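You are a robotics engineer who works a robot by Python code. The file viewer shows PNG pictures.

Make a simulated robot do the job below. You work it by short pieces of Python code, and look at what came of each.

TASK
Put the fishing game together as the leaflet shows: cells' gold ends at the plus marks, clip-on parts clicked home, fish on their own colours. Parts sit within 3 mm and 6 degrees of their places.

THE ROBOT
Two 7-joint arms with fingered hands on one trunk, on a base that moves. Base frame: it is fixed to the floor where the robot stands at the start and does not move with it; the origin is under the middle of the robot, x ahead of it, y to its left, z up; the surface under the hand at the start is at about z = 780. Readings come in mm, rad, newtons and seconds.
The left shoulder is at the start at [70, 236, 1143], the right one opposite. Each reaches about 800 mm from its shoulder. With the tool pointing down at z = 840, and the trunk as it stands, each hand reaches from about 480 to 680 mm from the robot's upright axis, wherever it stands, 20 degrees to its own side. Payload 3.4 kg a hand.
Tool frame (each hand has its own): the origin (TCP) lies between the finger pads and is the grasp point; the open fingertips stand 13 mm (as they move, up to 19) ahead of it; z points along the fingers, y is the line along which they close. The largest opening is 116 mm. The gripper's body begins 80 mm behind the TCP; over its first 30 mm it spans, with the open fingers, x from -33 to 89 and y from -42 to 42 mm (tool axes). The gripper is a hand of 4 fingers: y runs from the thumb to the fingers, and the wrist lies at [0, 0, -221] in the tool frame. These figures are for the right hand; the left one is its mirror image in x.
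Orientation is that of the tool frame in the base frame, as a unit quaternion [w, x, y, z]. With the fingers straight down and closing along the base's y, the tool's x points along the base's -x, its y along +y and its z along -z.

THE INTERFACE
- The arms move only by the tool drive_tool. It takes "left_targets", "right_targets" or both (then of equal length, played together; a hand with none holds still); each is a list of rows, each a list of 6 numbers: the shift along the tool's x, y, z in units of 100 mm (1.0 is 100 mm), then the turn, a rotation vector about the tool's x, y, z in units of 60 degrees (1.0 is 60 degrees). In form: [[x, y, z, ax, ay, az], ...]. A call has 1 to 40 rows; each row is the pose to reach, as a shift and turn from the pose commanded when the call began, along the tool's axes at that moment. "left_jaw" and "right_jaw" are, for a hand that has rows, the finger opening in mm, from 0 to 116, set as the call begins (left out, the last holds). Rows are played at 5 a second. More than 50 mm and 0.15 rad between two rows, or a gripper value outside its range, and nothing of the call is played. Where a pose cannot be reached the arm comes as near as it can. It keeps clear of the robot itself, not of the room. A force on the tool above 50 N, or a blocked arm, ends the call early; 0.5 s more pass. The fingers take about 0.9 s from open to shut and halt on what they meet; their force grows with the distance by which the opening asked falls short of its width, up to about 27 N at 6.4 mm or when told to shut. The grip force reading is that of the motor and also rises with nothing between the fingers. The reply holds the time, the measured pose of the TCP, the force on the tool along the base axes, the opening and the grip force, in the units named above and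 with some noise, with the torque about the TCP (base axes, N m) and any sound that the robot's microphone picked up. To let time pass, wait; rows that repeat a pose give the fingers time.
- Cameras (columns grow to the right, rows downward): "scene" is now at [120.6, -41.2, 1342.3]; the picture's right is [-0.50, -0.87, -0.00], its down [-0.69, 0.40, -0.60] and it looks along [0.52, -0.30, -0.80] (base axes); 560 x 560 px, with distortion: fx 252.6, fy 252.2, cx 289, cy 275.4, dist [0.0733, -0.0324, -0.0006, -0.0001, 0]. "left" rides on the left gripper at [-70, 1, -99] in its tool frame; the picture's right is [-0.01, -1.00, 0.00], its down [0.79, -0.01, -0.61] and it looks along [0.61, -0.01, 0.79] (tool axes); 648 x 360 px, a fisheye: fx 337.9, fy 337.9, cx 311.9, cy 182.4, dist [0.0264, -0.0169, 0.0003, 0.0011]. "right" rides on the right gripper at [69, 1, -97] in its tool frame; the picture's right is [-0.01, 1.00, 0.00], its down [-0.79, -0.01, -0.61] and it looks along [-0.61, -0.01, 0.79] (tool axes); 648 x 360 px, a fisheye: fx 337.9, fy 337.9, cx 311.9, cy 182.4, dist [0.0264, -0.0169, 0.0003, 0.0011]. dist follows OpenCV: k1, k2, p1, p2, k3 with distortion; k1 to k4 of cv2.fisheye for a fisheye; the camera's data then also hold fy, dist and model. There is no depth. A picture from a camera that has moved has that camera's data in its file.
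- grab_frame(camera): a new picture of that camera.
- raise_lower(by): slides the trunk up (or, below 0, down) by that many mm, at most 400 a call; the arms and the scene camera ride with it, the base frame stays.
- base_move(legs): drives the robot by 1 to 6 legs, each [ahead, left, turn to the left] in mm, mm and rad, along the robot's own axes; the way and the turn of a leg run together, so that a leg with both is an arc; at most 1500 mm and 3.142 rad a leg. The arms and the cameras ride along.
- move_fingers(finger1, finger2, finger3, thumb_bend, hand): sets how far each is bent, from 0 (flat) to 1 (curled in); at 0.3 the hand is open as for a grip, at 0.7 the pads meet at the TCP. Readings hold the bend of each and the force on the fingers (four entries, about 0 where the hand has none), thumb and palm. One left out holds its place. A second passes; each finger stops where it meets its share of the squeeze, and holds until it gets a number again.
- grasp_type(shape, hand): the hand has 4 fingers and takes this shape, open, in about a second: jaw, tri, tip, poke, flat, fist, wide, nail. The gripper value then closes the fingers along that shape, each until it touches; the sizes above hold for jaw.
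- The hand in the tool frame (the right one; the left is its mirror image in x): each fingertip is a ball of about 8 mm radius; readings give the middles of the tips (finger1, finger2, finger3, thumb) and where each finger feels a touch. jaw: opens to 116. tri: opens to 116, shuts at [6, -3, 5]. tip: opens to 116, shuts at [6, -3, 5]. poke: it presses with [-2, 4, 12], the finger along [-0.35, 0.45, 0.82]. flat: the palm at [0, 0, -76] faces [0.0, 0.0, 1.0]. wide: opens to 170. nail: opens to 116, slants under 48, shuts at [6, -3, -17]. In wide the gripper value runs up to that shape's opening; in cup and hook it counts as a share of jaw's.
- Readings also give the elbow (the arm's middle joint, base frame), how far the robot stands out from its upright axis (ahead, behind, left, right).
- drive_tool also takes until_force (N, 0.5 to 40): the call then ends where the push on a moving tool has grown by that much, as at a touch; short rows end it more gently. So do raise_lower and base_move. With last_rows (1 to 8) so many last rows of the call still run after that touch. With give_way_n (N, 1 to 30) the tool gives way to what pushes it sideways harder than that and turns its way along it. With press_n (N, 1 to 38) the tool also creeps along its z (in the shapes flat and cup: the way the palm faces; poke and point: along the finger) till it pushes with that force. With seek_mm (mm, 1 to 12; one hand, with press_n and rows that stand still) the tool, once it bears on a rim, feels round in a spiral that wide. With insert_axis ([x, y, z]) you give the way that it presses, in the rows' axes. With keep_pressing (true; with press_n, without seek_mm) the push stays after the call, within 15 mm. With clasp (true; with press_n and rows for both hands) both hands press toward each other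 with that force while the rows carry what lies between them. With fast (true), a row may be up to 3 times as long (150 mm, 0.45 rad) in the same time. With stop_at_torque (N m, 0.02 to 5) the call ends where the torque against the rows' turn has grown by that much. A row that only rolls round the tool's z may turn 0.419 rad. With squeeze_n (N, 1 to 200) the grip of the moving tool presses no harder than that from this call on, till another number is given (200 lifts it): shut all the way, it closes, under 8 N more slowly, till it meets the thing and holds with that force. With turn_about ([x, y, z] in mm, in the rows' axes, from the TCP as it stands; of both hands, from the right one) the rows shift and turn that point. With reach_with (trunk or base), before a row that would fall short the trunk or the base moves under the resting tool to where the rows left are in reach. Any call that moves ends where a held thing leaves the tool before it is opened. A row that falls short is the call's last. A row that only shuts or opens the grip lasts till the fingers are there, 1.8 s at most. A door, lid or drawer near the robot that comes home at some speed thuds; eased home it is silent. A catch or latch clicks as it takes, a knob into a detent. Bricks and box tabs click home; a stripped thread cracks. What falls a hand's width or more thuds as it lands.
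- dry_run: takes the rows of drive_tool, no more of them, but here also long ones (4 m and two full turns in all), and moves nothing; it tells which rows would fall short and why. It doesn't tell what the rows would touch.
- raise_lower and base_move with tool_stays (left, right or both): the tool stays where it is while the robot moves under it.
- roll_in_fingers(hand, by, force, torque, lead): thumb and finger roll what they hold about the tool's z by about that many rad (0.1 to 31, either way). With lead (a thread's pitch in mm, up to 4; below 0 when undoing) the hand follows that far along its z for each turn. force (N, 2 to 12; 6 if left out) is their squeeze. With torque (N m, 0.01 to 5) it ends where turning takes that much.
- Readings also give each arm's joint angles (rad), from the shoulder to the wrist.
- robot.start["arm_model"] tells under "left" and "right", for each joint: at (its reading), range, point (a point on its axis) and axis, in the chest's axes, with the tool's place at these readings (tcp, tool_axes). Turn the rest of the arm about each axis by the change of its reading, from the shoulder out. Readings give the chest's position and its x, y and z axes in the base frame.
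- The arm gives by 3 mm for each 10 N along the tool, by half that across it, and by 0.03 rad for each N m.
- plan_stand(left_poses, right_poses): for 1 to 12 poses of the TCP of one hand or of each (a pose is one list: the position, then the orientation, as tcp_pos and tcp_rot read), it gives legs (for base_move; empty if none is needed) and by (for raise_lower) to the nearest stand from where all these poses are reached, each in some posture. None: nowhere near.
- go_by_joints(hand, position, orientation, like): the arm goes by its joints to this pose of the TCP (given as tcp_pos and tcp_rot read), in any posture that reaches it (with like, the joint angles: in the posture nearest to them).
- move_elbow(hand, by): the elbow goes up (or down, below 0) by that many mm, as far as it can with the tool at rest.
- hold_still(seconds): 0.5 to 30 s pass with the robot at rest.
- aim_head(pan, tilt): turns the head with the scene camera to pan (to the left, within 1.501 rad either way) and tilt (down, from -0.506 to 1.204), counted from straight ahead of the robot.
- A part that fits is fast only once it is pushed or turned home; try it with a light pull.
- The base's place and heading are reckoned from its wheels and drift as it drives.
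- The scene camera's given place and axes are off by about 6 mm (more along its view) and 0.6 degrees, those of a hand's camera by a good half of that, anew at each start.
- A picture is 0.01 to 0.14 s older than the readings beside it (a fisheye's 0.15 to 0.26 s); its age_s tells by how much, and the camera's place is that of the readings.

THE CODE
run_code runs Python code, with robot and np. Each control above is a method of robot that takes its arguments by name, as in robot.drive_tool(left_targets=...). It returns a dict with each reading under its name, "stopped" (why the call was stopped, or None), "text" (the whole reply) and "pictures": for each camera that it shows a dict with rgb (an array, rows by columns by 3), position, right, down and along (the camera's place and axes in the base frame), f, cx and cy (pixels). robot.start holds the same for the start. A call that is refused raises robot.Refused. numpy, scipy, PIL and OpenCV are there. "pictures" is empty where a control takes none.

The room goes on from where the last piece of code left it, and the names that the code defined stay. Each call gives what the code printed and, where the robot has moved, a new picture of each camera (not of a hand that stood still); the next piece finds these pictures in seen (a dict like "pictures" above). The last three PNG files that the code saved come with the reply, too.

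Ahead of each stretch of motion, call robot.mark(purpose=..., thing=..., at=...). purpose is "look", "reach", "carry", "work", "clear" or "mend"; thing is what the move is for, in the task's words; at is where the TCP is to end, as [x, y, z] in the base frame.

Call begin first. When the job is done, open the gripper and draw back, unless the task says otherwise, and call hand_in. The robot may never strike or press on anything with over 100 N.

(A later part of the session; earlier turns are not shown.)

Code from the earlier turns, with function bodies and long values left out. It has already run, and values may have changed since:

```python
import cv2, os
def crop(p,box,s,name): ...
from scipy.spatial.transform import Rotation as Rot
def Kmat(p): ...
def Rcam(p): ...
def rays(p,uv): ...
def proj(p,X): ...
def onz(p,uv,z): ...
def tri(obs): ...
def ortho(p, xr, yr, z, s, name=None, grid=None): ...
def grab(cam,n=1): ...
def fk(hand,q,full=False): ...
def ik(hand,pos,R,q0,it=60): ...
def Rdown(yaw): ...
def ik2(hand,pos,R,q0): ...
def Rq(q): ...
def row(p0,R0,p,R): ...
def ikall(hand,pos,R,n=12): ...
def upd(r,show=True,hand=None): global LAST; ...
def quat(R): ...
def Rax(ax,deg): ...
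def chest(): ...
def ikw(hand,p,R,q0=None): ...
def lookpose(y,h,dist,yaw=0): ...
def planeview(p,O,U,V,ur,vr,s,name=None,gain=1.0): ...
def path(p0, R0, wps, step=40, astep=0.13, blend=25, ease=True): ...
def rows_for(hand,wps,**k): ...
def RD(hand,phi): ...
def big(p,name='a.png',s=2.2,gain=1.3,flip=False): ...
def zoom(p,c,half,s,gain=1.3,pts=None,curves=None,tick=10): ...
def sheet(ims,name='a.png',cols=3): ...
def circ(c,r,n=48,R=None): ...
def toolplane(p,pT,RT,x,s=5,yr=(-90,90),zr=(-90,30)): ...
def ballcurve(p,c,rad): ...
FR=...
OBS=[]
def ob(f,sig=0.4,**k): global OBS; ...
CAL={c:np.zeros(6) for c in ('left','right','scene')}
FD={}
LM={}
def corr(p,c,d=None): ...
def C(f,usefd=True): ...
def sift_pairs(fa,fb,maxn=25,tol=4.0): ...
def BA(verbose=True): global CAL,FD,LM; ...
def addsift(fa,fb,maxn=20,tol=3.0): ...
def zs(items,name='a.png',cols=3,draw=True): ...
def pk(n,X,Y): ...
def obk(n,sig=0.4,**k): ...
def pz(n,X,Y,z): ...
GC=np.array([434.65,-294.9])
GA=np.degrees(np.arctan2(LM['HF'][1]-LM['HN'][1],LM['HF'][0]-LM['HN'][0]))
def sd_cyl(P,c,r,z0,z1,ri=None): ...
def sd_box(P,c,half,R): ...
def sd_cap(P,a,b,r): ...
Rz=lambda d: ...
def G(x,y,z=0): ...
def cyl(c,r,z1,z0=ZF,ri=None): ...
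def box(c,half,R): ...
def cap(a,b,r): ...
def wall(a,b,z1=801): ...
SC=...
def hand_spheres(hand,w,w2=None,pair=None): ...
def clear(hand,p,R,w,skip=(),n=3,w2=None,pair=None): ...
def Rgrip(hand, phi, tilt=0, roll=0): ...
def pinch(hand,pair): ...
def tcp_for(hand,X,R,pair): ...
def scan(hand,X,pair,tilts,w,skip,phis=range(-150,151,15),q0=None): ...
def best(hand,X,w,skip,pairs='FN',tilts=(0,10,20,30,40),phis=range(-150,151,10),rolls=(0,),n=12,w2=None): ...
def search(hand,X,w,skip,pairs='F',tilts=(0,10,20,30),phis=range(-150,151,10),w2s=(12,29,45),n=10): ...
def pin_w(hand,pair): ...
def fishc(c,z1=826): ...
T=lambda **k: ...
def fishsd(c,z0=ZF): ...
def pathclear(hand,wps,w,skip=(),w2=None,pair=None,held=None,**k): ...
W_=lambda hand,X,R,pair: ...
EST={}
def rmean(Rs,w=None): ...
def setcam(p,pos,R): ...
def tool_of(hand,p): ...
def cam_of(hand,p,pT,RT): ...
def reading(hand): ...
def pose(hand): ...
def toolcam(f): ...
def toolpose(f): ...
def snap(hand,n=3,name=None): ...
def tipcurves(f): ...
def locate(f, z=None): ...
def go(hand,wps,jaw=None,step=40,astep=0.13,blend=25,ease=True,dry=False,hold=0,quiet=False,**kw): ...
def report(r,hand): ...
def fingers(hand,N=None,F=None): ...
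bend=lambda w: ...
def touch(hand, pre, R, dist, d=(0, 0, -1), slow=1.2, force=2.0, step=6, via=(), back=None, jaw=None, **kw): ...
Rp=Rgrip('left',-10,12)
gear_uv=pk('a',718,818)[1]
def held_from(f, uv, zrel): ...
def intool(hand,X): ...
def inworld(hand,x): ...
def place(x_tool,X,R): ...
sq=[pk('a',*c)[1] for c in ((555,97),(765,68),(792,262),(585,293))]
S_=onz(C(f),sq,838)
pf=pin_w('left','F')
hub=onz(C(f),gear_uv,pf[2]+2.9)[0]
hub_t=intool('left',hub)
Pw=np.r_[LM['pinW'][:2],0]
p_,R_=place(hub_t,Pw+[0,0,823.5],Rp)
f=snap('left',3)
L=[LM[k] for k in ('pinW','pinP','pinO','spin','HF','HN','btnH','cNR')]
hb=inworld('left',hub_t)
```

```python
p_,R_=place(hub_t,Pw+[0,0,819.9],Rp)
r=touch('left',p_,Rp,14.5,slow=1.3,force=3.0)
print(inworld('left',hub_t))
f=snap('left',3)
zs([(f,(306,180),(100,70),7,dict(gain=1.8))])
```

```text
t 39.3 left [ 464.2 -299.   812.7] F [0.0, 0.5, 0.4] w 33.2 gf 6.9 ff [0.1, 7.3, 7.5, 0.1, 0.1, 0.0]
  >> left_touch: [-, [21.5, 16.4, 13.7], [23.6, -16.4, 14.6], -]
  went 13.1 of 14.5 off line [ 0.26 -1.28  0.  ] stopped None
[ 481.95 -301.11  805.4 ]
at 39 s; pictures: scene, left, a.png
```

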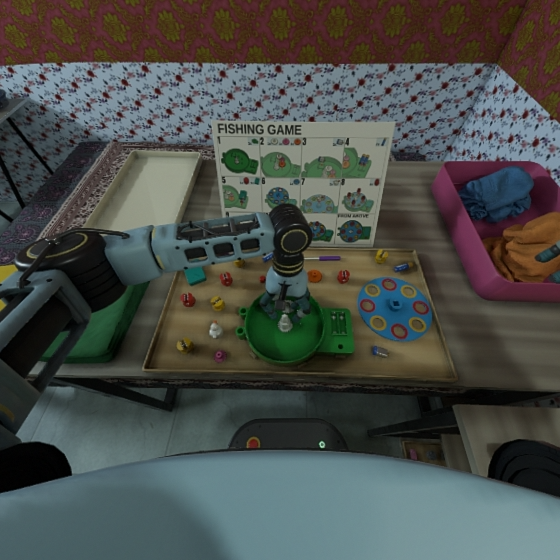

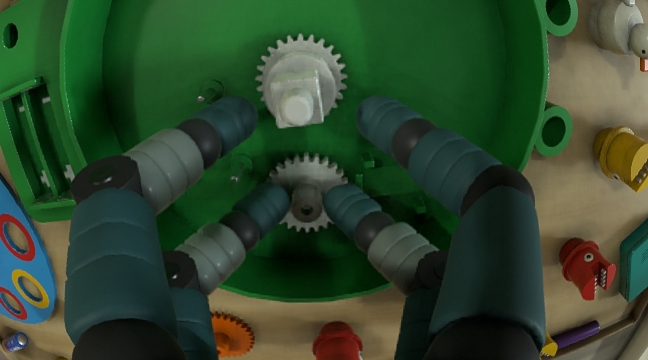

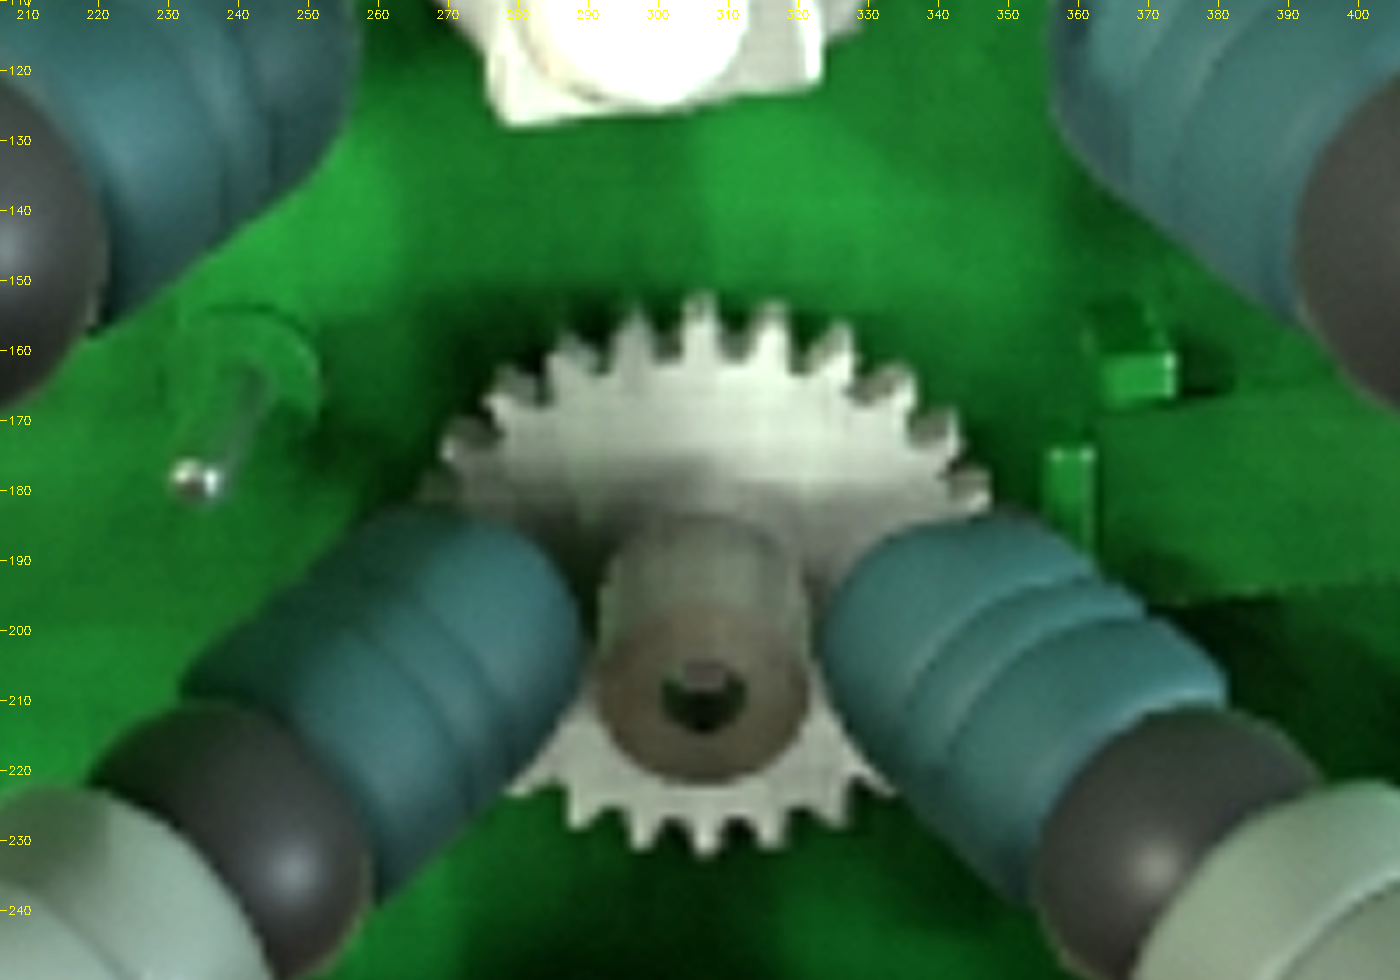

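```python
p_,R_=pose('left')
r=touch('left',p_,Rp,4,slow=0.8,force=3.0)
print(inworld('left',hub_t))
robot.mark(purpose='clear',thing='white gear',at=(pose('left')[0]+[0,0,65]).tolist())
r=fingers('left',F=0.635)
f=snap('left',3)
zs([(f,(306,180),(100,70),7,dict(gain=1.8))])
```

```text
t 40.5 left [ 464.1 -299.4  812.3] F [0.1, -0.5, 0.7] w 33.2 gf 8.1 ff [0.0, 7.6, 7.4, 0.0, 0.0, 0.0]
  >> left_touch: [-, [21.7, 16.0, 14.8], [21.7, -16.3, 13.5], -]
  >> stopped in row 3 (left hand): the force on the tool changed by as much as was asked; the commanded pose now lies on the row's line, as far along as the tool got
  went -0.6 of 4.0 off line [ 0.18 -1.51  0.  ] stopped stopped in row 3 (left hand): the force on the tool changed by as much as was asked; the commanded pose now lies on the row's line, as far along as the tool got
[ 481.98 -301.66  806.38]
t 41.4 left [ 463.6 -297.7  813.1] F [0.4, 1.0, 0.0] w 33.2 gf 0.0 ff [0.0, 0.0, 0.0, 0.0, 0.0, 0.1]
  >> left_mean force: [0.21, -0.25, 0.12]
  >> right_mean force: [0.07, -0.03, -0.03]
  tips [[-19.2, 23.8, 4.0], [19.1, 19.1, 5.2], [18.6, -17.9, 3.3], [-18.7, -24.3, 4.8]] [0.59, 0.62, 0.63, 0.59]
at 41 s; pictures: scene, a.png
```

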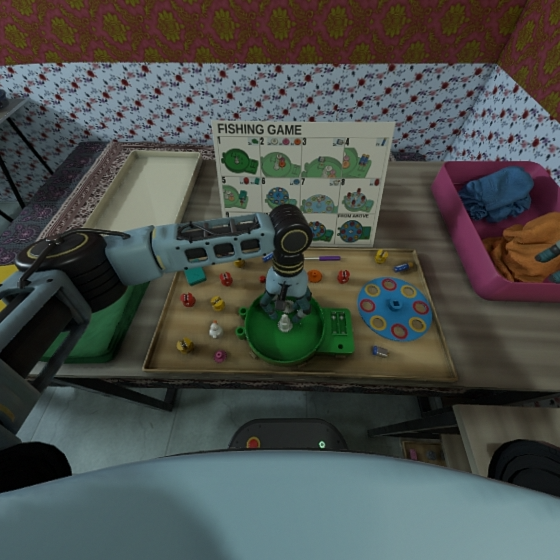

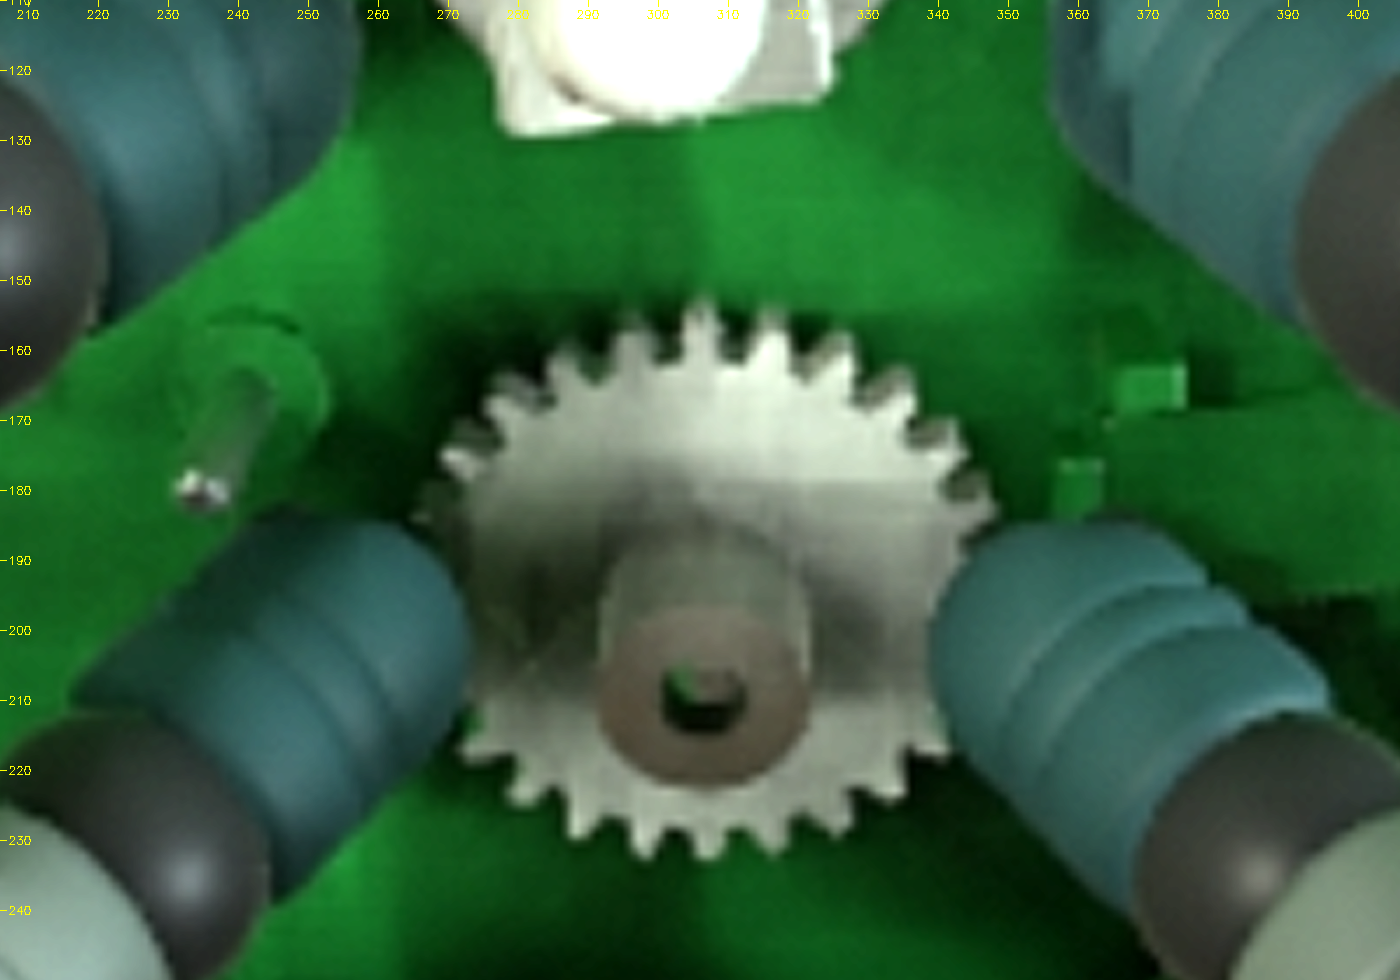

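```python
for k in ('pinP','pinO'): SC[k]=cyl(LM[k],2,806.5)
SC.pop('pinW'); SC['hW']=cyl(LM['pinW'],6,805.6); SC['dW']=cyl(LM['pinW'],16,794.3)
SC['pfloor']=cyl(GC,88,788.5); ZF=785.5; SC['floor']=lambda P:P[:,2]-785.5
GC=LM['spin'][:2].copy()
SC.update({'rim':cyl(GC,88.5,817.5,ri=84.5),'sgear':cyl(GC,16,795),'sp1':cyl(GC,10.5,821),'sp2':box([*GC,829],[5.8,5.8,9.5],Rz(GA)),'sp3':cyl(GC,4.5,847)})
print('place'); search('left',[*LM['pinP'][:2],803],14,('pinP','pfloor','dW'),tilts=(0,12,20,28),w2s=(14,33,45),phis=range(-150,151,5),n=14)
print('pick'); search('left',[*LM['hubP'][:2],797],18,('gearP','floor'),tilts=(12,20,28),w2s=(18,),phis=range(-150,151,15),n=24)
```

```text
place
F tilt 28 phi -60 w2 45 [(3.1, 'sp1', 'tipN'), (4.1, 'hW', 'tipF')] ik 0.24
F tilt 28 phi -55 w2 45 [(2.7, 'hW', 'tipF'), (6.9, 'rim', 'midF')] ik 0.25
F tilt 20 phi -55 w2 45 [(2.3, 'hW', 'tipF'), (6.1, 'sp1', 'tipN')] ik 0.38
F tilt 20 phi -60 w2 45 [(2.2, 'sp1', 'tipN'), (3.7, 'hW', 'tipF')] ik 0.37
F tilt 12 phi -60 w2 45 [(1.8, 'sp1', 'tipN'), (2.6, 'cNR', 'tipN')] ik 0.47
F tilt 12 phi -55 w2 45 [(1.8, 'hW', 'tipF'), (2.5, 'cNR', 'tipN')] ik 0.47
F tilt 28 phi -55 w2 33 [(1.6, 'sp1', 'tipN'), (2.7, 'hW', 'tipF')] ik 0.25
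F tilt 28 phi -50 w2 33 [(1.4, 'hW', 'tipF'), (5.2, 'sp1', 'tipN')] ik 0.26
F tilt 28 phi -50 w2 45 [(1.4, 'hW', 'tipF'), (8.3, 'rim', 'midF')] ik 0.26
F tilt 20 phi -50 w2 33 [(1.0, 'hW', 'tipF'), (4.3, 'sp1', 'tipN')] ik 0.39
F tilt 20 phi -50 w2 45 [(1.0, 'hW', 'tipF'), (8.0, 'cNR', 'tipN')] ik 0.39
F tilt 12 phi -50 w2 33 [(0.6, 'hW', 'tipF'), (3.8, 'sp1', 'tipN')] ik 0.48
F tilt 12 phi -50 w2 45 [(0.6, 'hW', 'tipF'), (3.3, 'cNR', 'tipN')] ik 0.48
F tilt 20 phi -55 w2 33 [(0.5, 'sp1', 'tipN'), (2.3, 'hW', 'tipF')] ik 0.38
pick
F tilt 28 phi -15 w2 18 [(8.8, 'wallN', 'tipN'), (11.8, 'duck', 'midF')] ik 0.44
F tilt 28 phi 45 w2 18 [(6.0, 'wallN', 'tipF'), (9.4, 'HN', 'midF')] ik 0.32
F tilt 28 phi 0 w2 18 [(5.6, 'yA', 'proxF'), (8.9, 'wallN', 'tipN')] ik 0.47
F tilt 28 phi 30 w2 18 [(5.5, 'HN', 'midF'), (9.8, 'wallN', 'tipN')] ik 0.38
F tilt 20 phi 30 w2 18 [(5.3, 'wallN', 'tipN'), (7.3, 'HN', 'midF')] ik 0.28
F tilt 28 phi 15 w2 18 [(5.1, 'yA', 'proxF'), (6.6, 'HN', 'midF')] ik 0.43
F tilt 20 phi 45 w2 18 [(5.0, 'wallN', 'tipN'), (9.1, 'HN', 'midF')] ik 0.23
F tilt 20 phi -30 w2 18 [(4.6, 'wallN', 'tipN'), (7.1, 'duck', 'midF')] ik 0.35
F tilt 20 phi 0 w2 18 [(4.4, 'wallN', 'tipN'), (7.3, 'yA', 'proxF')] ik 0.34
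F tilt 28 phi -30 w2 18 [(4.4, 'duck', 'midF'), (9.8, 'wallN', 'tipN')] ik 0.41
F tilt 12 phi 135 w2 18 [(4.3, 'wallN', 'tipF'), (4.4, 'duck', 'midN')] ik 0.03
F tilt 20 phi -15 w2 18 [(4.0, 'wallN', 'tipN'), (11.3, 'yA', 'proxF')] ik 0.35
F tilt 20 phi 15 w2 18 [(4.0, 'wallN', 'tipN'), (9.2, 'yA', 'proxF')] ik 0.31
F tilt 20 phi 135 w2 18 [(3.4, 'wallN', 'tipF'), (6.7, 'duck', 'midN')] no ik
F tilt 28 phi 150 w2 18 [(3.2, 'duck', 'tipN'), (5.2, 'yA', 'proxF')] no ik
F tilt 28 phi 60 w2 18 [(2.6, 'wallN', 'tipF'), (8.1, 'duck', 'midF')] ik 0.24
F tilt 28 phi 135 w2 18 [(2.5, 'wallN', 'tipF'), (5.4, 'yA', 'proxF')] no ik
F tilt 20 phi 60 w2 18 [(2.4, 'wallN', 'tipF'), (11.8, 'duck', 'midF')] ik 0.18
F tilt 12 phi 120 w2 18 [(1.8, 'wallN', 'tipF'), (3.5, 'HN', 'tipN')] ik 0.05
F tilt 12 phi -45 w2 18 [(1.7, 'wallN', 'tipN'), (3.5, 'duck', 'midF')] ik 0.22
F tilt 20 phi -45 w2 18 [(1.5, 'duck', 'midF'), (5.3, 'wallN', 'tipN')] ik 0.34
F tilt 12 phi 45 w2 18 [(1.2, 'wallN', 'tipN'), (9.1, 'HN', 'midF')] ik 0.17
F tilt 20 phi 120 w2 18 [(1.2, 'wallN', 'tipF'), (4.7, 'duck', 'midF')] no ik
F tilt 28 phi -150 w2 18 [(0.8, 'duck', 'tipN'), (4.7, 'wallN', 'midF')] ik 0.02
at 41 s; pictures: none, as the robot has not moved
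```

```python
Rk=Rgrip('left',-15,25); Xp=LM['hubP'].copy()
print(clear('left',tcp_for('left',[*Xp[:2],797],Rk,'F'),Rk,18,('gearP','floor'),3,42,19))
x0=pin_w('left','F')
wps=[W_('left',[x0[0],x0[1],868],Rp,'F'),W_('left',[Xp[0],Xp[1]-6,856],Rk,'F'),W_('left',[*Xp[:2],814],Rk,'F')]
print(pathclear('left',wps,20,w2=33,pair='F',blend=15,skip=('dW','pfloor')))
robot.mark(purpose='reach',thing='pink gear',at=tcp_for('left',[*Xp[:2],797],Rk,'F').tolist())
r=go('left',wps,blend=15,step=35,dry=True)
f=snap('left'); print(f,pin_w('left','F'))
zs([(f,Xp,(100,70),7,dict(curves=[circ(Xp,6),circ(Xp,2.5),circ(Xp-[0,0,11],13.5)]+tipcurves(f)))])
```

```text
[(7.1, 'wallN', 'tipN'), (11.8, 'yA', 'proxF'), (12.8, 'duck', 'midF')]
[(4.7, 'gearP', 'tipF', [354.0, -151.0, 827.0]), (5.0, 'hW', 'tipF', [464.0, -298.0, 819.0]), (5.3, 'pinP', 'tipF', [464.0, -298.0, 819.0]), (6.4, 'cFR', 'tipF', [464.0, -298.0, 819.0])]
t 44.0 left [ 353.8 -150.5  826.1] F [-0.3, 0.0, 0.0] w 33.2 gf 0.2 ff [0.1, 0.0, 0.1, 0.0, 0.1, 0.0]
  rows 10 err [ 0.14  0.71 -0.46] [ 0.3   0.26 -0.25] q [1.129, 0.78, -1.503, 2.11, 1.56, -1.735, -0.48]
l12 [ 367.82 -154.69  813.95]
at 44 s; pictures: scene, left, a.png
```

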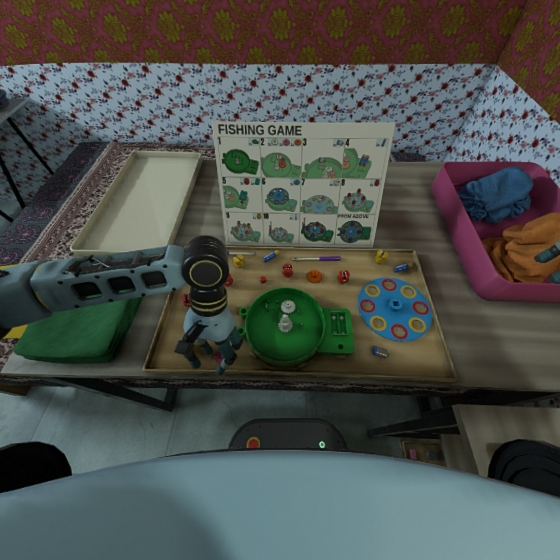

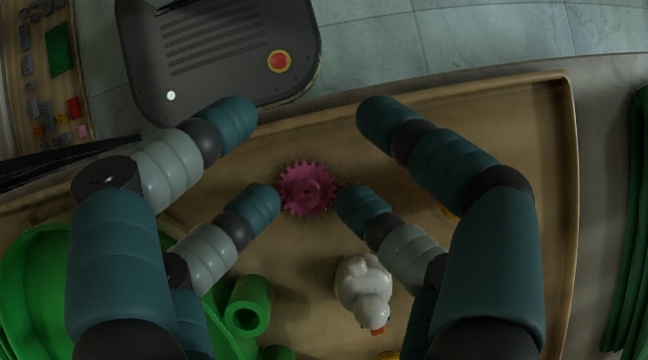

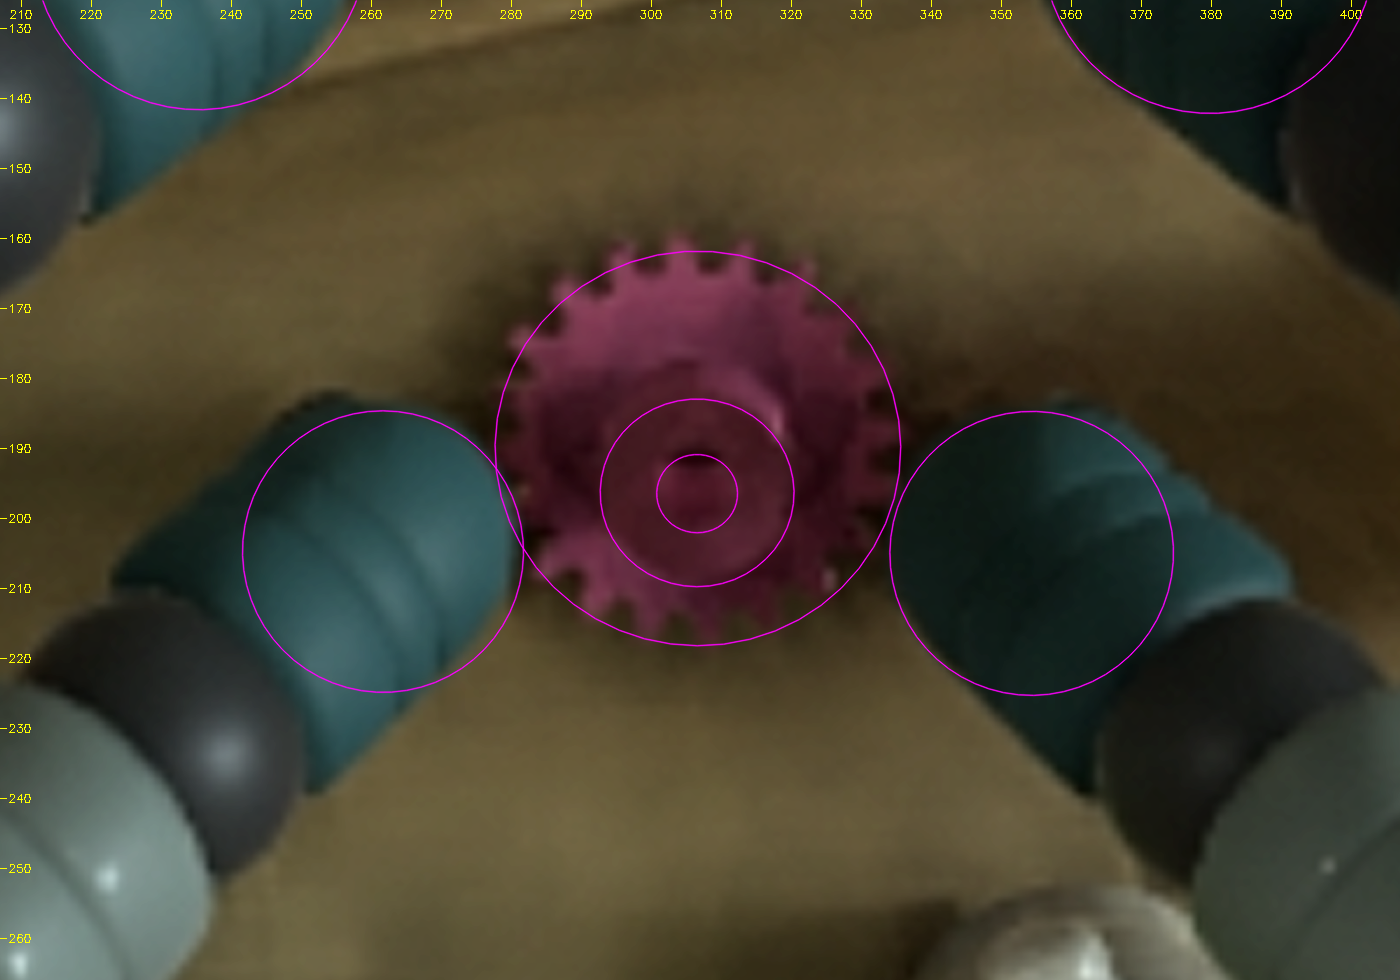

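```python
Xp=onz(C(f),[306.7,188.4],790)[0]; Xp[2]=801.2; print(Xp)
r=touch('left',tcp_for('left',[*Xp[:2],800],Rk,'F'),Rk,2.8,slow=1.4,force=3)
r=fingers('left',N=bend(42),F=0.75)
f=snap('left'); print(f,pin_w('left','F'))
zs([(f,Xp,(80,60),8,dict(gain=2.5,curves=[circ(Xp,6),circ(Xp,2.5),circ(Xp-[0,0,11],13.5)]))])
```

```text
[ 367.27 -154.82  801.2 ]
t 45.3 left [ 350.9 -151.7  810.8] F [-0.5, -0.3, 0.7] w 33.2 gf 0.1 ff [0.0, 0.0, 0.0, 0.1, 0.0, 0.0]
  went 1.8 of 2.8 off line [-1.78 -0.79  0.  ] stopped None
t 46.2 left [ 350.9 -151.6  810.7] F [-0.3, 0.5, -0.2] w 44.5 gf 7.6 ff [0.1, 7.3, 7.3, 0.0, 0.0, 0.0]
  >> left_mean force: [0.34, -0.1, -0.02]
  >> left_touch: [-, [20.5, 8.6, 7.4], [20.7, -8.2, 7.2], -]
  >> right_mean force: [-0.09, 0.18, 0.08]
  tips [[-19.2, 29.5, 5.4], [19.3, 11.1, 3.8], [19.3, -12.1, 4.1], [-18.9, -29.4, 5.0]] [0.55, 0.68, 0.68, 0.55]
l13 [ 367.15 -154.79  798.01]
at 46 s; pictures: scene, left, a.png
```

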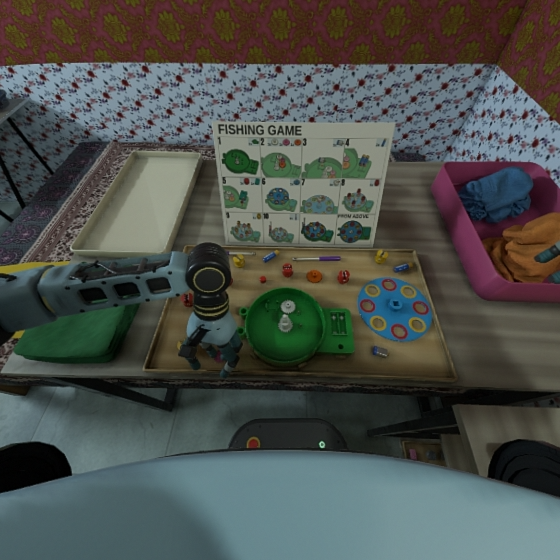

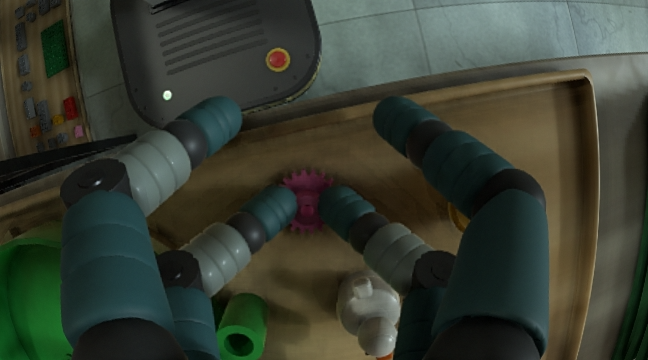

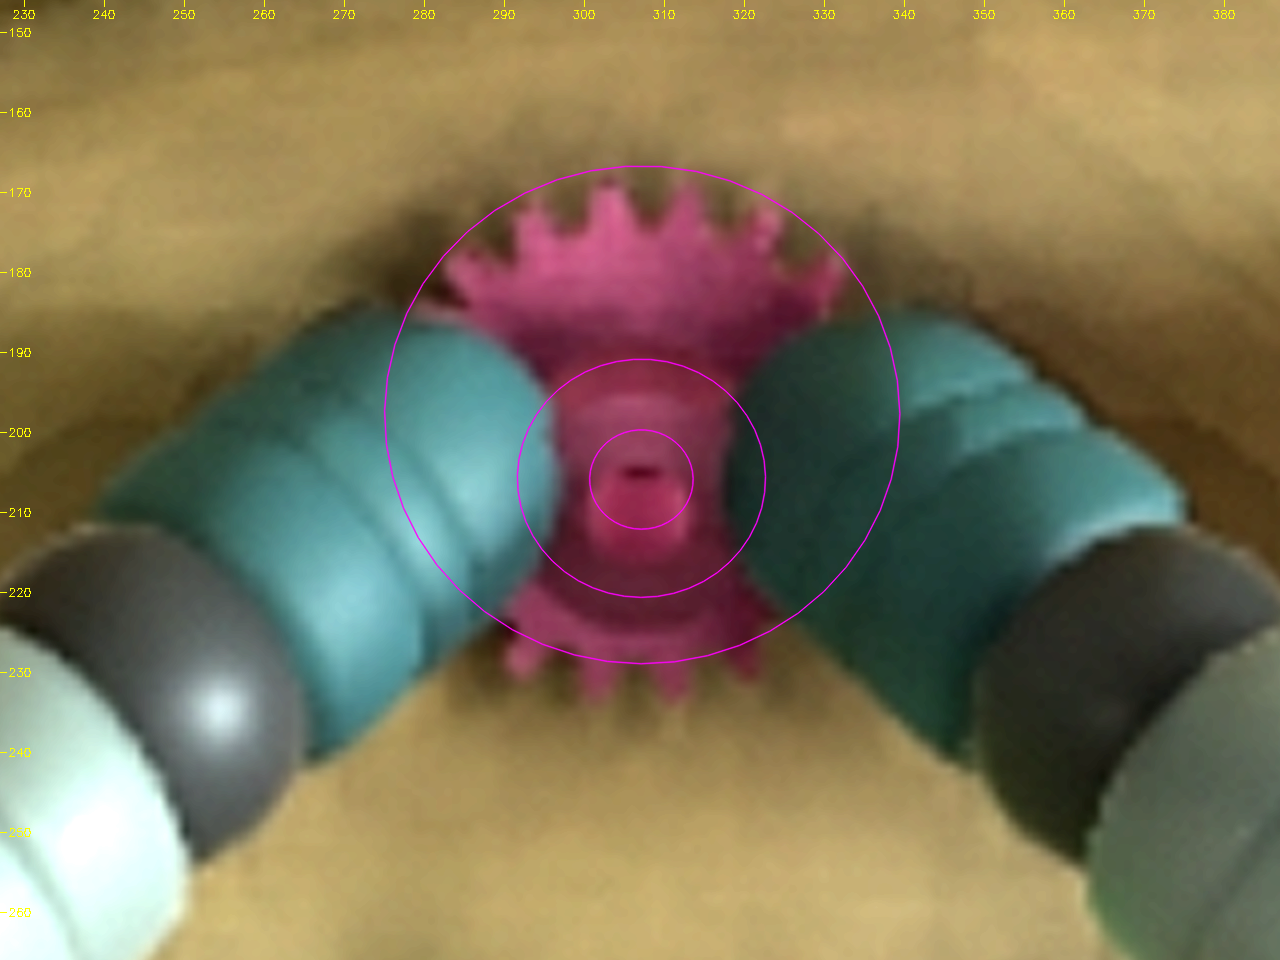

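```python
x0=pin_w('left','F'); hub=onz(C(f),[307,210],801.2)[0]; hub_t=intool('left',hub); print(hub,hub_t); zrel=801.2-x0[2]
del SC['gearP']
Rq_=Rgrip('left',-55,25); Pp=np.r_[LM['pinP'][:2],0]
wps=[place(hub_t,[hub[0],hub[1],862],Rk),place(hub_t,[440,-280,882],Rgrip('left',-45,25)),place(hub_t,Pp+[0,0,872],Rq_)]
H=(np.array([hub_t+Rk.T@np.array([0,0,-10.])]),np.array([14.]))
print(pathclear('left',wps,10,w2=43,pair='F',held=H,skip=('floor',)))
print(pathclear('left',wps+[place(hub_t,Pp+[0,0,806],Rq_)],10,w2=43,pair='F',skip=('floor','pinP','dW','pfloor')))
robot.mark(purpose='carry',thing='pink gear',at=place(hub_t,Pp+[0,0,805.5],Rq_)[0].tolist())
r=go('left',wps,step=35,dry=True)
f=snap('left',4); print(f,inworld('left',hub_t))
L=[LM[k] for k in ('pinW','pinP','pinO','spin','HF','HN','btnH','cNR','plusL','plusR')]
zs([(f,(306,180),(130,90),5.5,dict(pts=L+[inworld('left',hub_t)],gain=1.6))])
zs([(f,LM[k],22,9,dict(pts=L,gain=1.5)) for k in ('pinP','pinO','spin','HF','HN','btnH','plusL','plusR')],'b.png',4)
```

```text
[ 368.85 -155.29  801.2 ] [19.25  0.03  1.36]
[(9.4, 'sp3', 'held', [432.0, -275.0, 888.0]), (13.6, 'wallN', 'held', [353.0, -151.0, 817.0]), (16.4, 'duck', 'midF', [353.0, -151.0, 817.0]), (16.4, 'yA', 'proxF', [353.0, -151.0, 817.0])]
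[(2.4, 'hW', 'tipF', [456.0, -313.0, 815.0]), (5.0, 'sp1', 'tipN', [456.0, -313.0, 815.0]), (7.5, 'sp2', 'tipN', [456.0, -313.0, 829.0]), (9.3, 'rim', 'proxF', [456.0, -313.0, 815.0])]
t 48.6 left [ 454.6 -311.6  882.5] F [-0.4, 0.0, 0.1] w 44.5 gf 7.0 ff [0.0, 7.3, 7.4, 0.0, 0.0, 0.1]
  >> left_touch: [-, [18.5, 5.8, 4.7], [17.4, -5.1, 3.7], -]
  rows 9 err [-1.37  1.14  1.13] [-0.17 -0.29 -0.15] q [1.552, -0.033, -1.74, 1.347, 1.761, -1.794, -1.143]
l14 [ 464.8  -325.21  872.72]
at 49 s; pictures: scene, left, a.png, b.png
```

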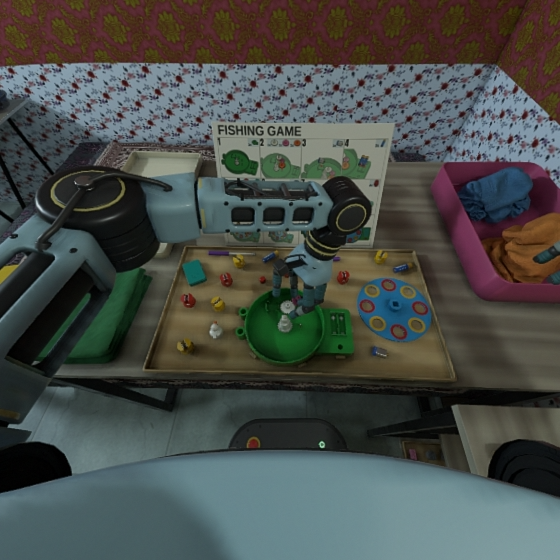

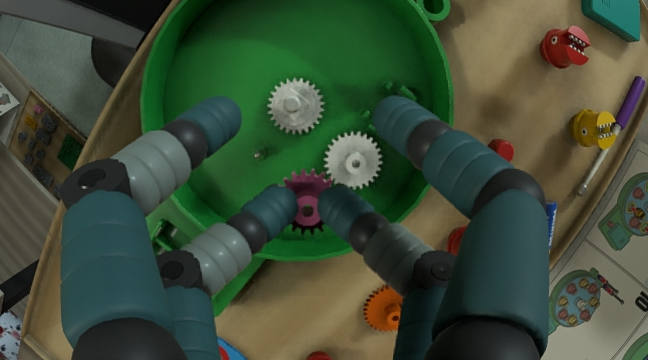

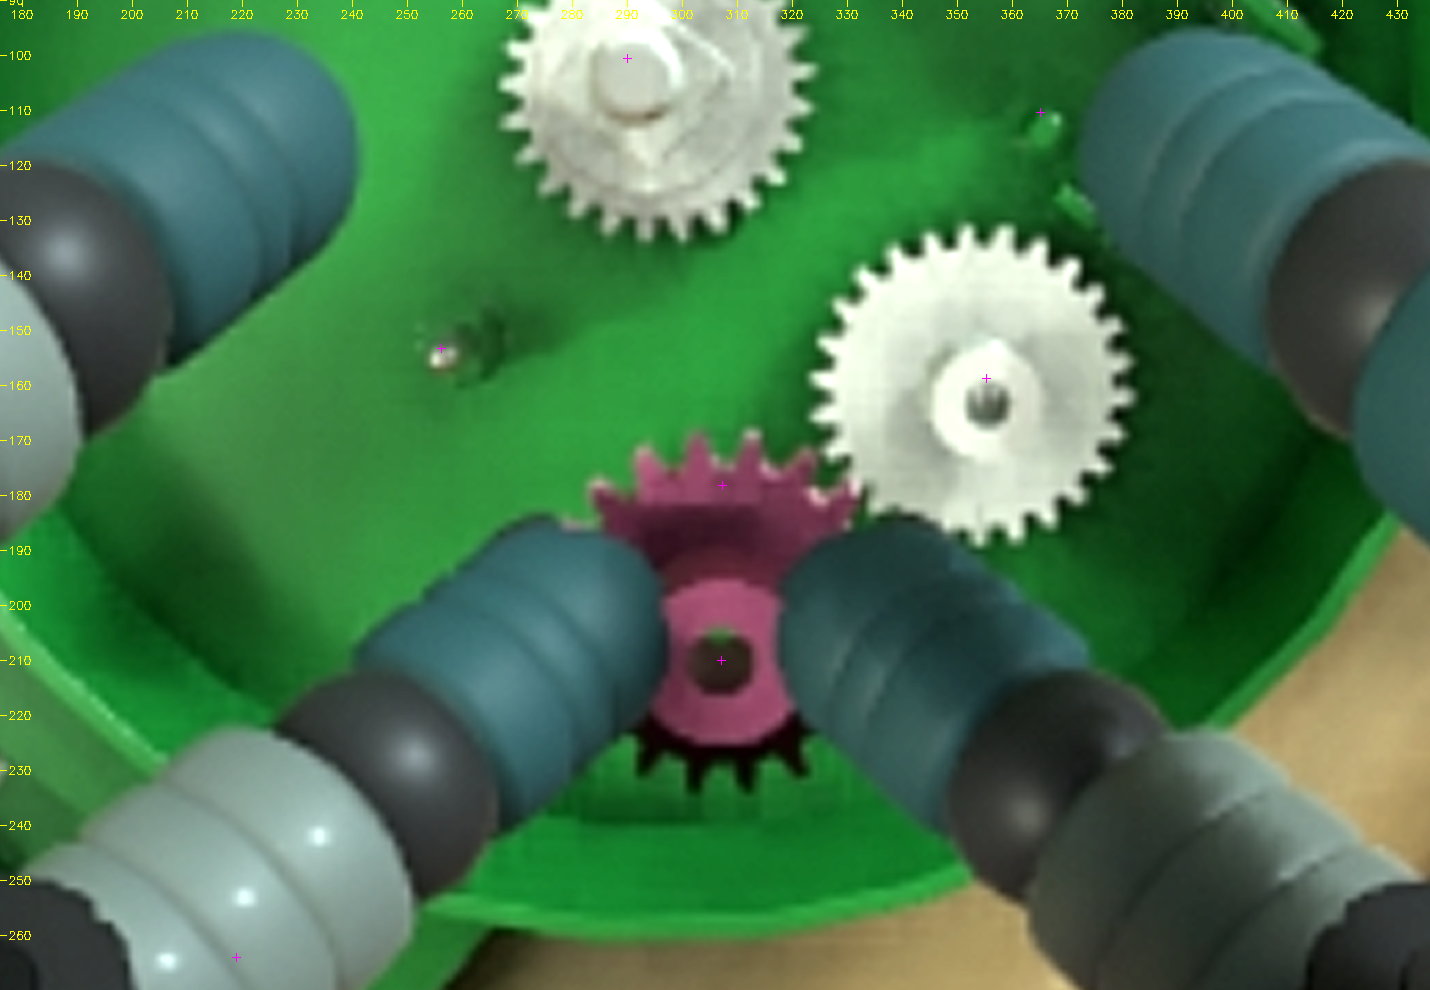

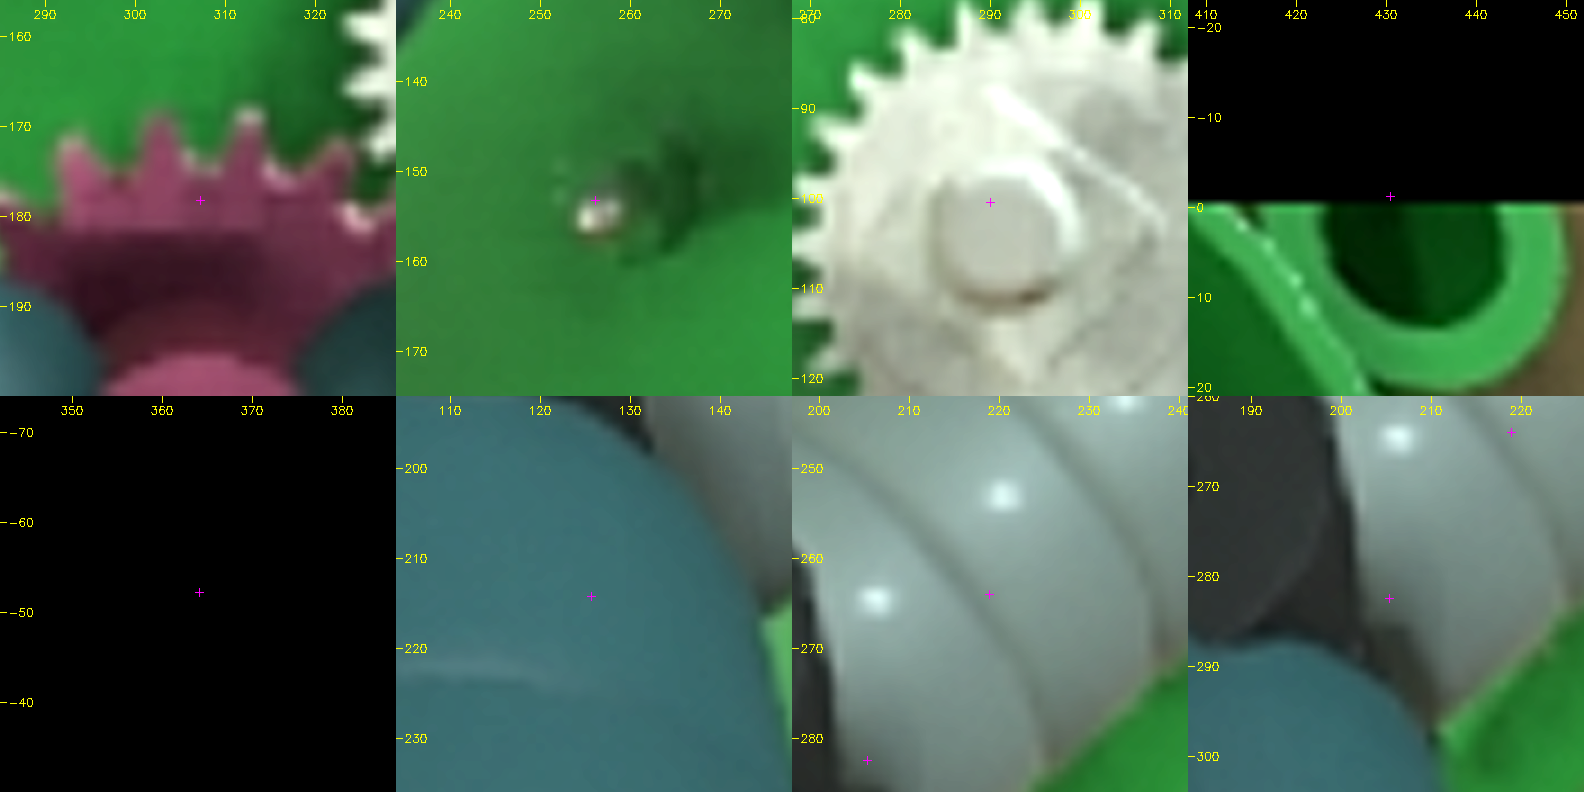

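```python
obk('b',pinO=(599,215),spin=(998,234)); obk('a',0.6,cNR=(1045,128)); obk('a',1.0,pinW=(988,398))
locate(f)
gear_uv=pk('a',721,662)[1]; hub=onz(C(f),gear_uv,pin_w('left','F')[2]+zrel)[0]; hub_t=intool('left',hub); print(hub,hub_t)
r=go('left',[place(hub_t,Pp+[0,0,824.5],Rq_)],step=20)
f=snap('left',4); print(f,inworld('left',hub_t))
zs([(f,(306,170),(130,100),5.5,dict(pts=L+[inworld('left',hub_t)],gain=1.6))])
```

```text
locate l14 [-0.84  0.75  0.05] [0.07 0.09 0.07] res {'pinO': [0.2, 0.7], 'spin': [-0.1, -0.5], 'cNR': [-0.3, -0.4], 'pinW': [0.2, -1.1]}
[ 463.93 -324.39  872.69] [19.39 -0.01  1.31]
t 49.8 left [ 457.5 -314.3  834.2] F [0.6, -0.6, 0.8] w 44.5 gf 7.1 ff [0.0, 7.3, 7.3, 0.1, 0.1, 0.0]
  >> left_touch: [-, [19.4, 5.4, 2.8], [18.5, -5.9, 4.1], -]
  rows 4 err [ 1.65 -1.66  0.32] [-0.03 -0.11  0.07] q [1.461, -0.072, -1.794, 1.26, 1.689, -1.731, -1.183]
l15 [ 466.55 -327.64  824.87]
at 50 s; pictures: scene, left, a.png
```

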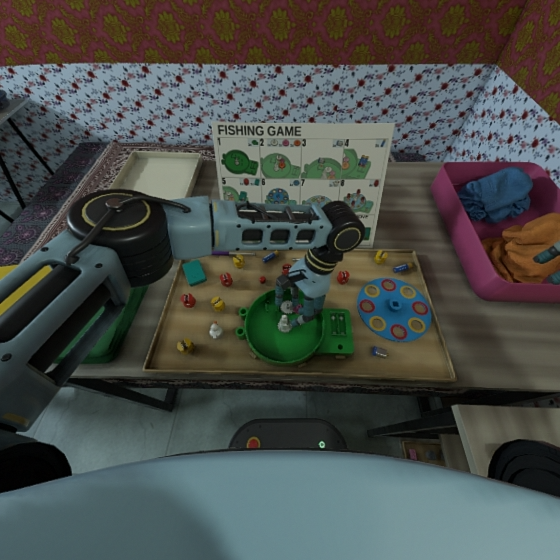

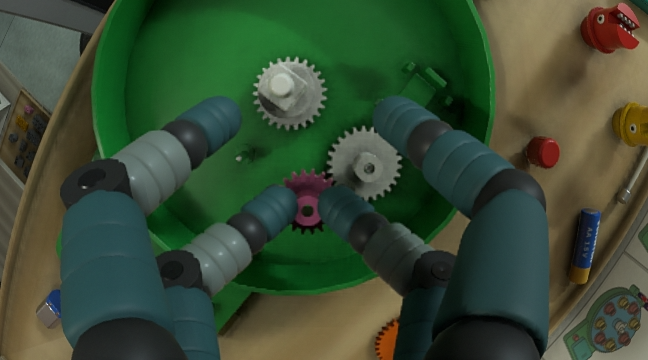

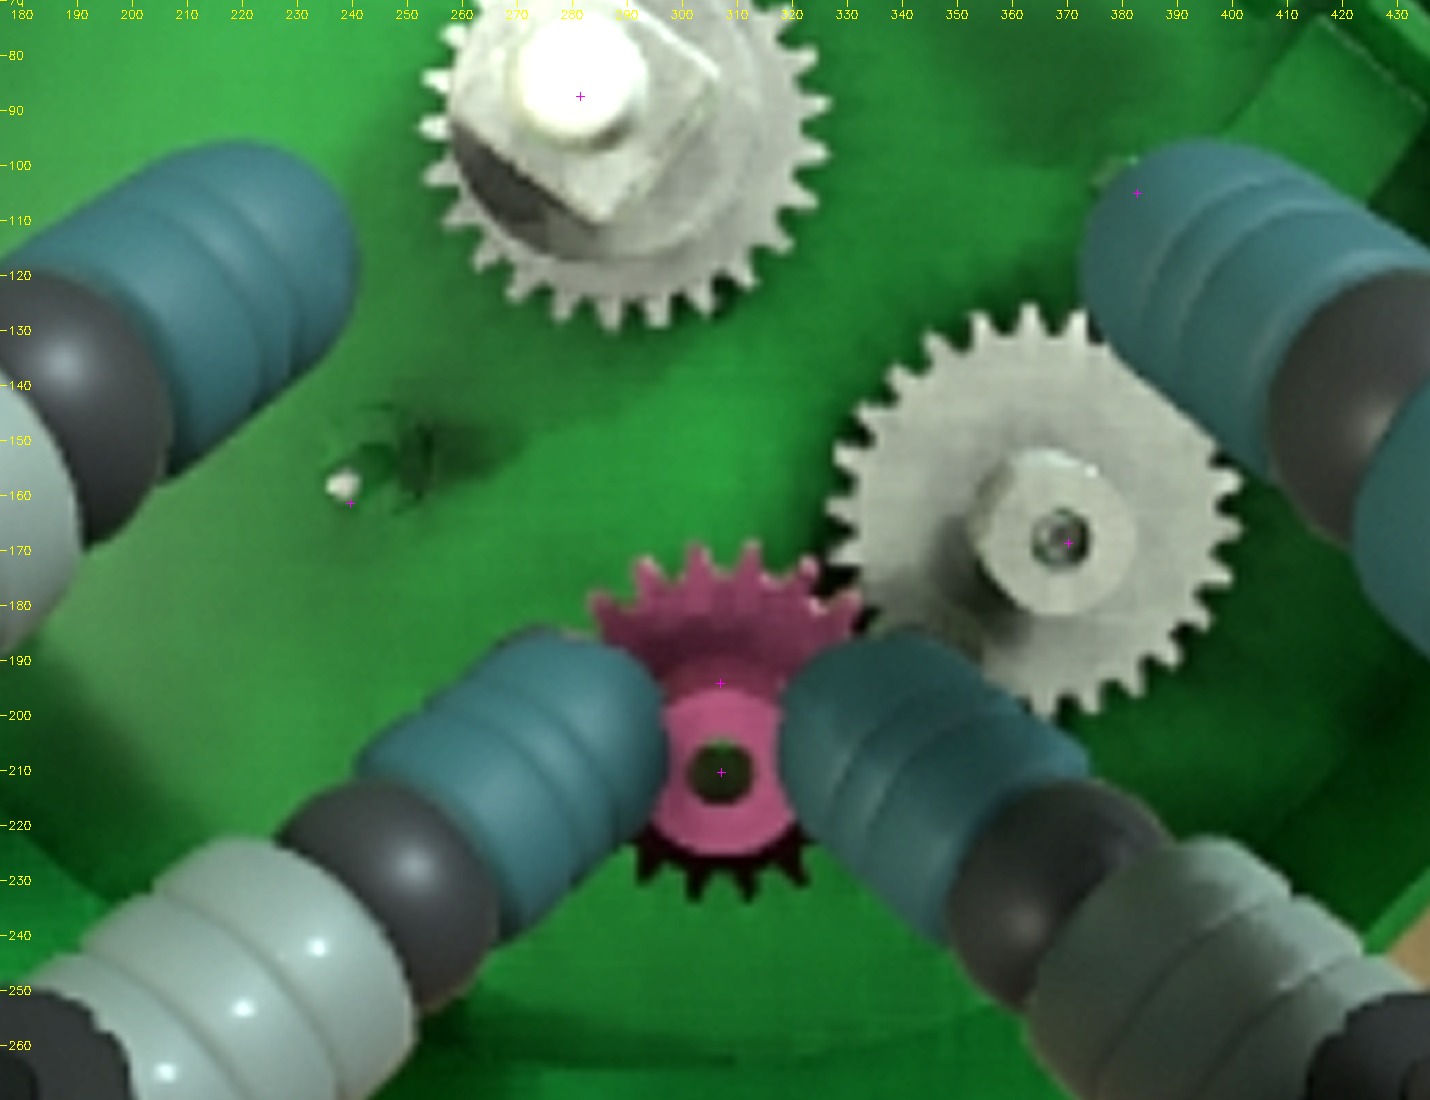

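```python
obk('a',pinO=(343,486),spin=(578,78)); obk('a',0.8,pinW=(1061,537))
locate(f); print('hub by first picture',inworld('left',hub_t))
f0=f
r=upd(robot.hold_still(seconds=0.5),show=False); report(r,'left')
f=snap('left',4)
def track(fa,fb,names,win=21):
    ga,gb=[cv2.cvtColor(FR[x][1]['rgb'],cv2.COLOR_RGB2GRAY) for x in (fa,fb)]
    O={o[1]:o for o in OBS if o[0]==fa}; P=np.array([O[n][2] for n in names],np.float32).reshape(-1,1,2)
    Q,st,er=cv2.calcOpticalFlowPyrLK(ga,gb,P,None,winSize=(win,win),maxLevel=2)
    for n,a,b in zip(names,P[:,0],Q[:,0]): ob(fb,O[n][3],**{n:b}); print(n,b-a)
track(f0,f,['pinO','spin','pinW'])
locate(f); print('hub',inworld('left',hub_t),LM['pinP'])
```

```text
locate l15 [ 0.53 -0.64  0.02] [-0.03 -0.13  0.13] res {'pinO': [0.5, 0.5], 'spin': [-0.4, 0.0], 'pinW': [0.6, -1.3]}
hub by first picture [ 467.43 -328.3   824.95]
t 50.3 left [ 457.6 -314.3  834. ] F [-0.2, 1.0, 0.2] w 44.5 gf 7.3 ff [0.1, 7.3, 7.3, 0.0, 0.1, 0.0]
  >> left_mean force: [-0.22, -0.01, 0.05]
  >> left_touch: [-, [18.6, 4.5, 3.4], [17.9, -6.5, 3.3], -]
  >> right_mean force: [-0.3, 0.3, -0.2]
pinO [-0.77 -0.51]
spin [-0.3  -1.45]
pinW [ 0.57 -0.05]
locate l16 [ 0.16 -0.3  -0.39] [ 0.03 -0.07  0.12] res {'pinO': [0.8, 0.2], 'spin': [-0.4, 0.1], 'pinW': [-0.1, -2.0]}
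hub [ 467.74 -328.56  824.63] [ 465.62 -326.58  805.11]
at 50 s; pictures: scene
```

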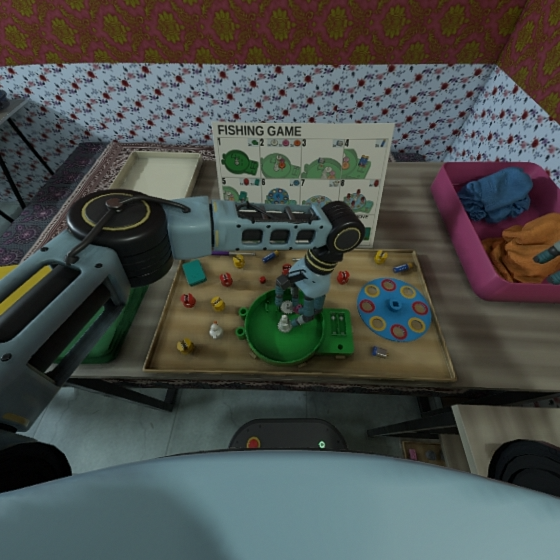

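```python
p_,R_=place(hub_t,Pp+[0,0,822.5],Rq_)
r=touch('left',p_,Rq_,18.5,slow=1.3,force=3.0,step=2)
print(inworld('left',hub_t))
f=snap('left',3)
zs([(f,(306,170),(130,100),5.5,dict(pts=L+[inworld('left',hub_t)],gain=1.6))])
```

```text
t 54.9 left [ 455.8 -313.4  813.6] F [0.1, 0.7, 0.8] w 44.5 gf 8.8 ff [0.1, 8.0, 8.1, 0.0, 0.1, 0.0]
  >> left_touch: [-, [19.3, 5.4, 3.4], [18.6, -6.3, 3.6], -]
  >> stopped in row 17 (left hand): the force on the tool changed by as much as was asked; the commanded pose now lies on the row's line, as far along as the tool got
  went 18.3 of 18.5 off line [-0.05 -0.76  0.  ] stopped stopped in row 17 (left hand): the force on the tool changed by as much as was asked; the commanded pose now lies on the row's line, as far along as the tool got
[ 465.59 -326.78  804.22]
at 55 s; pictures: scene, left, a.png
```

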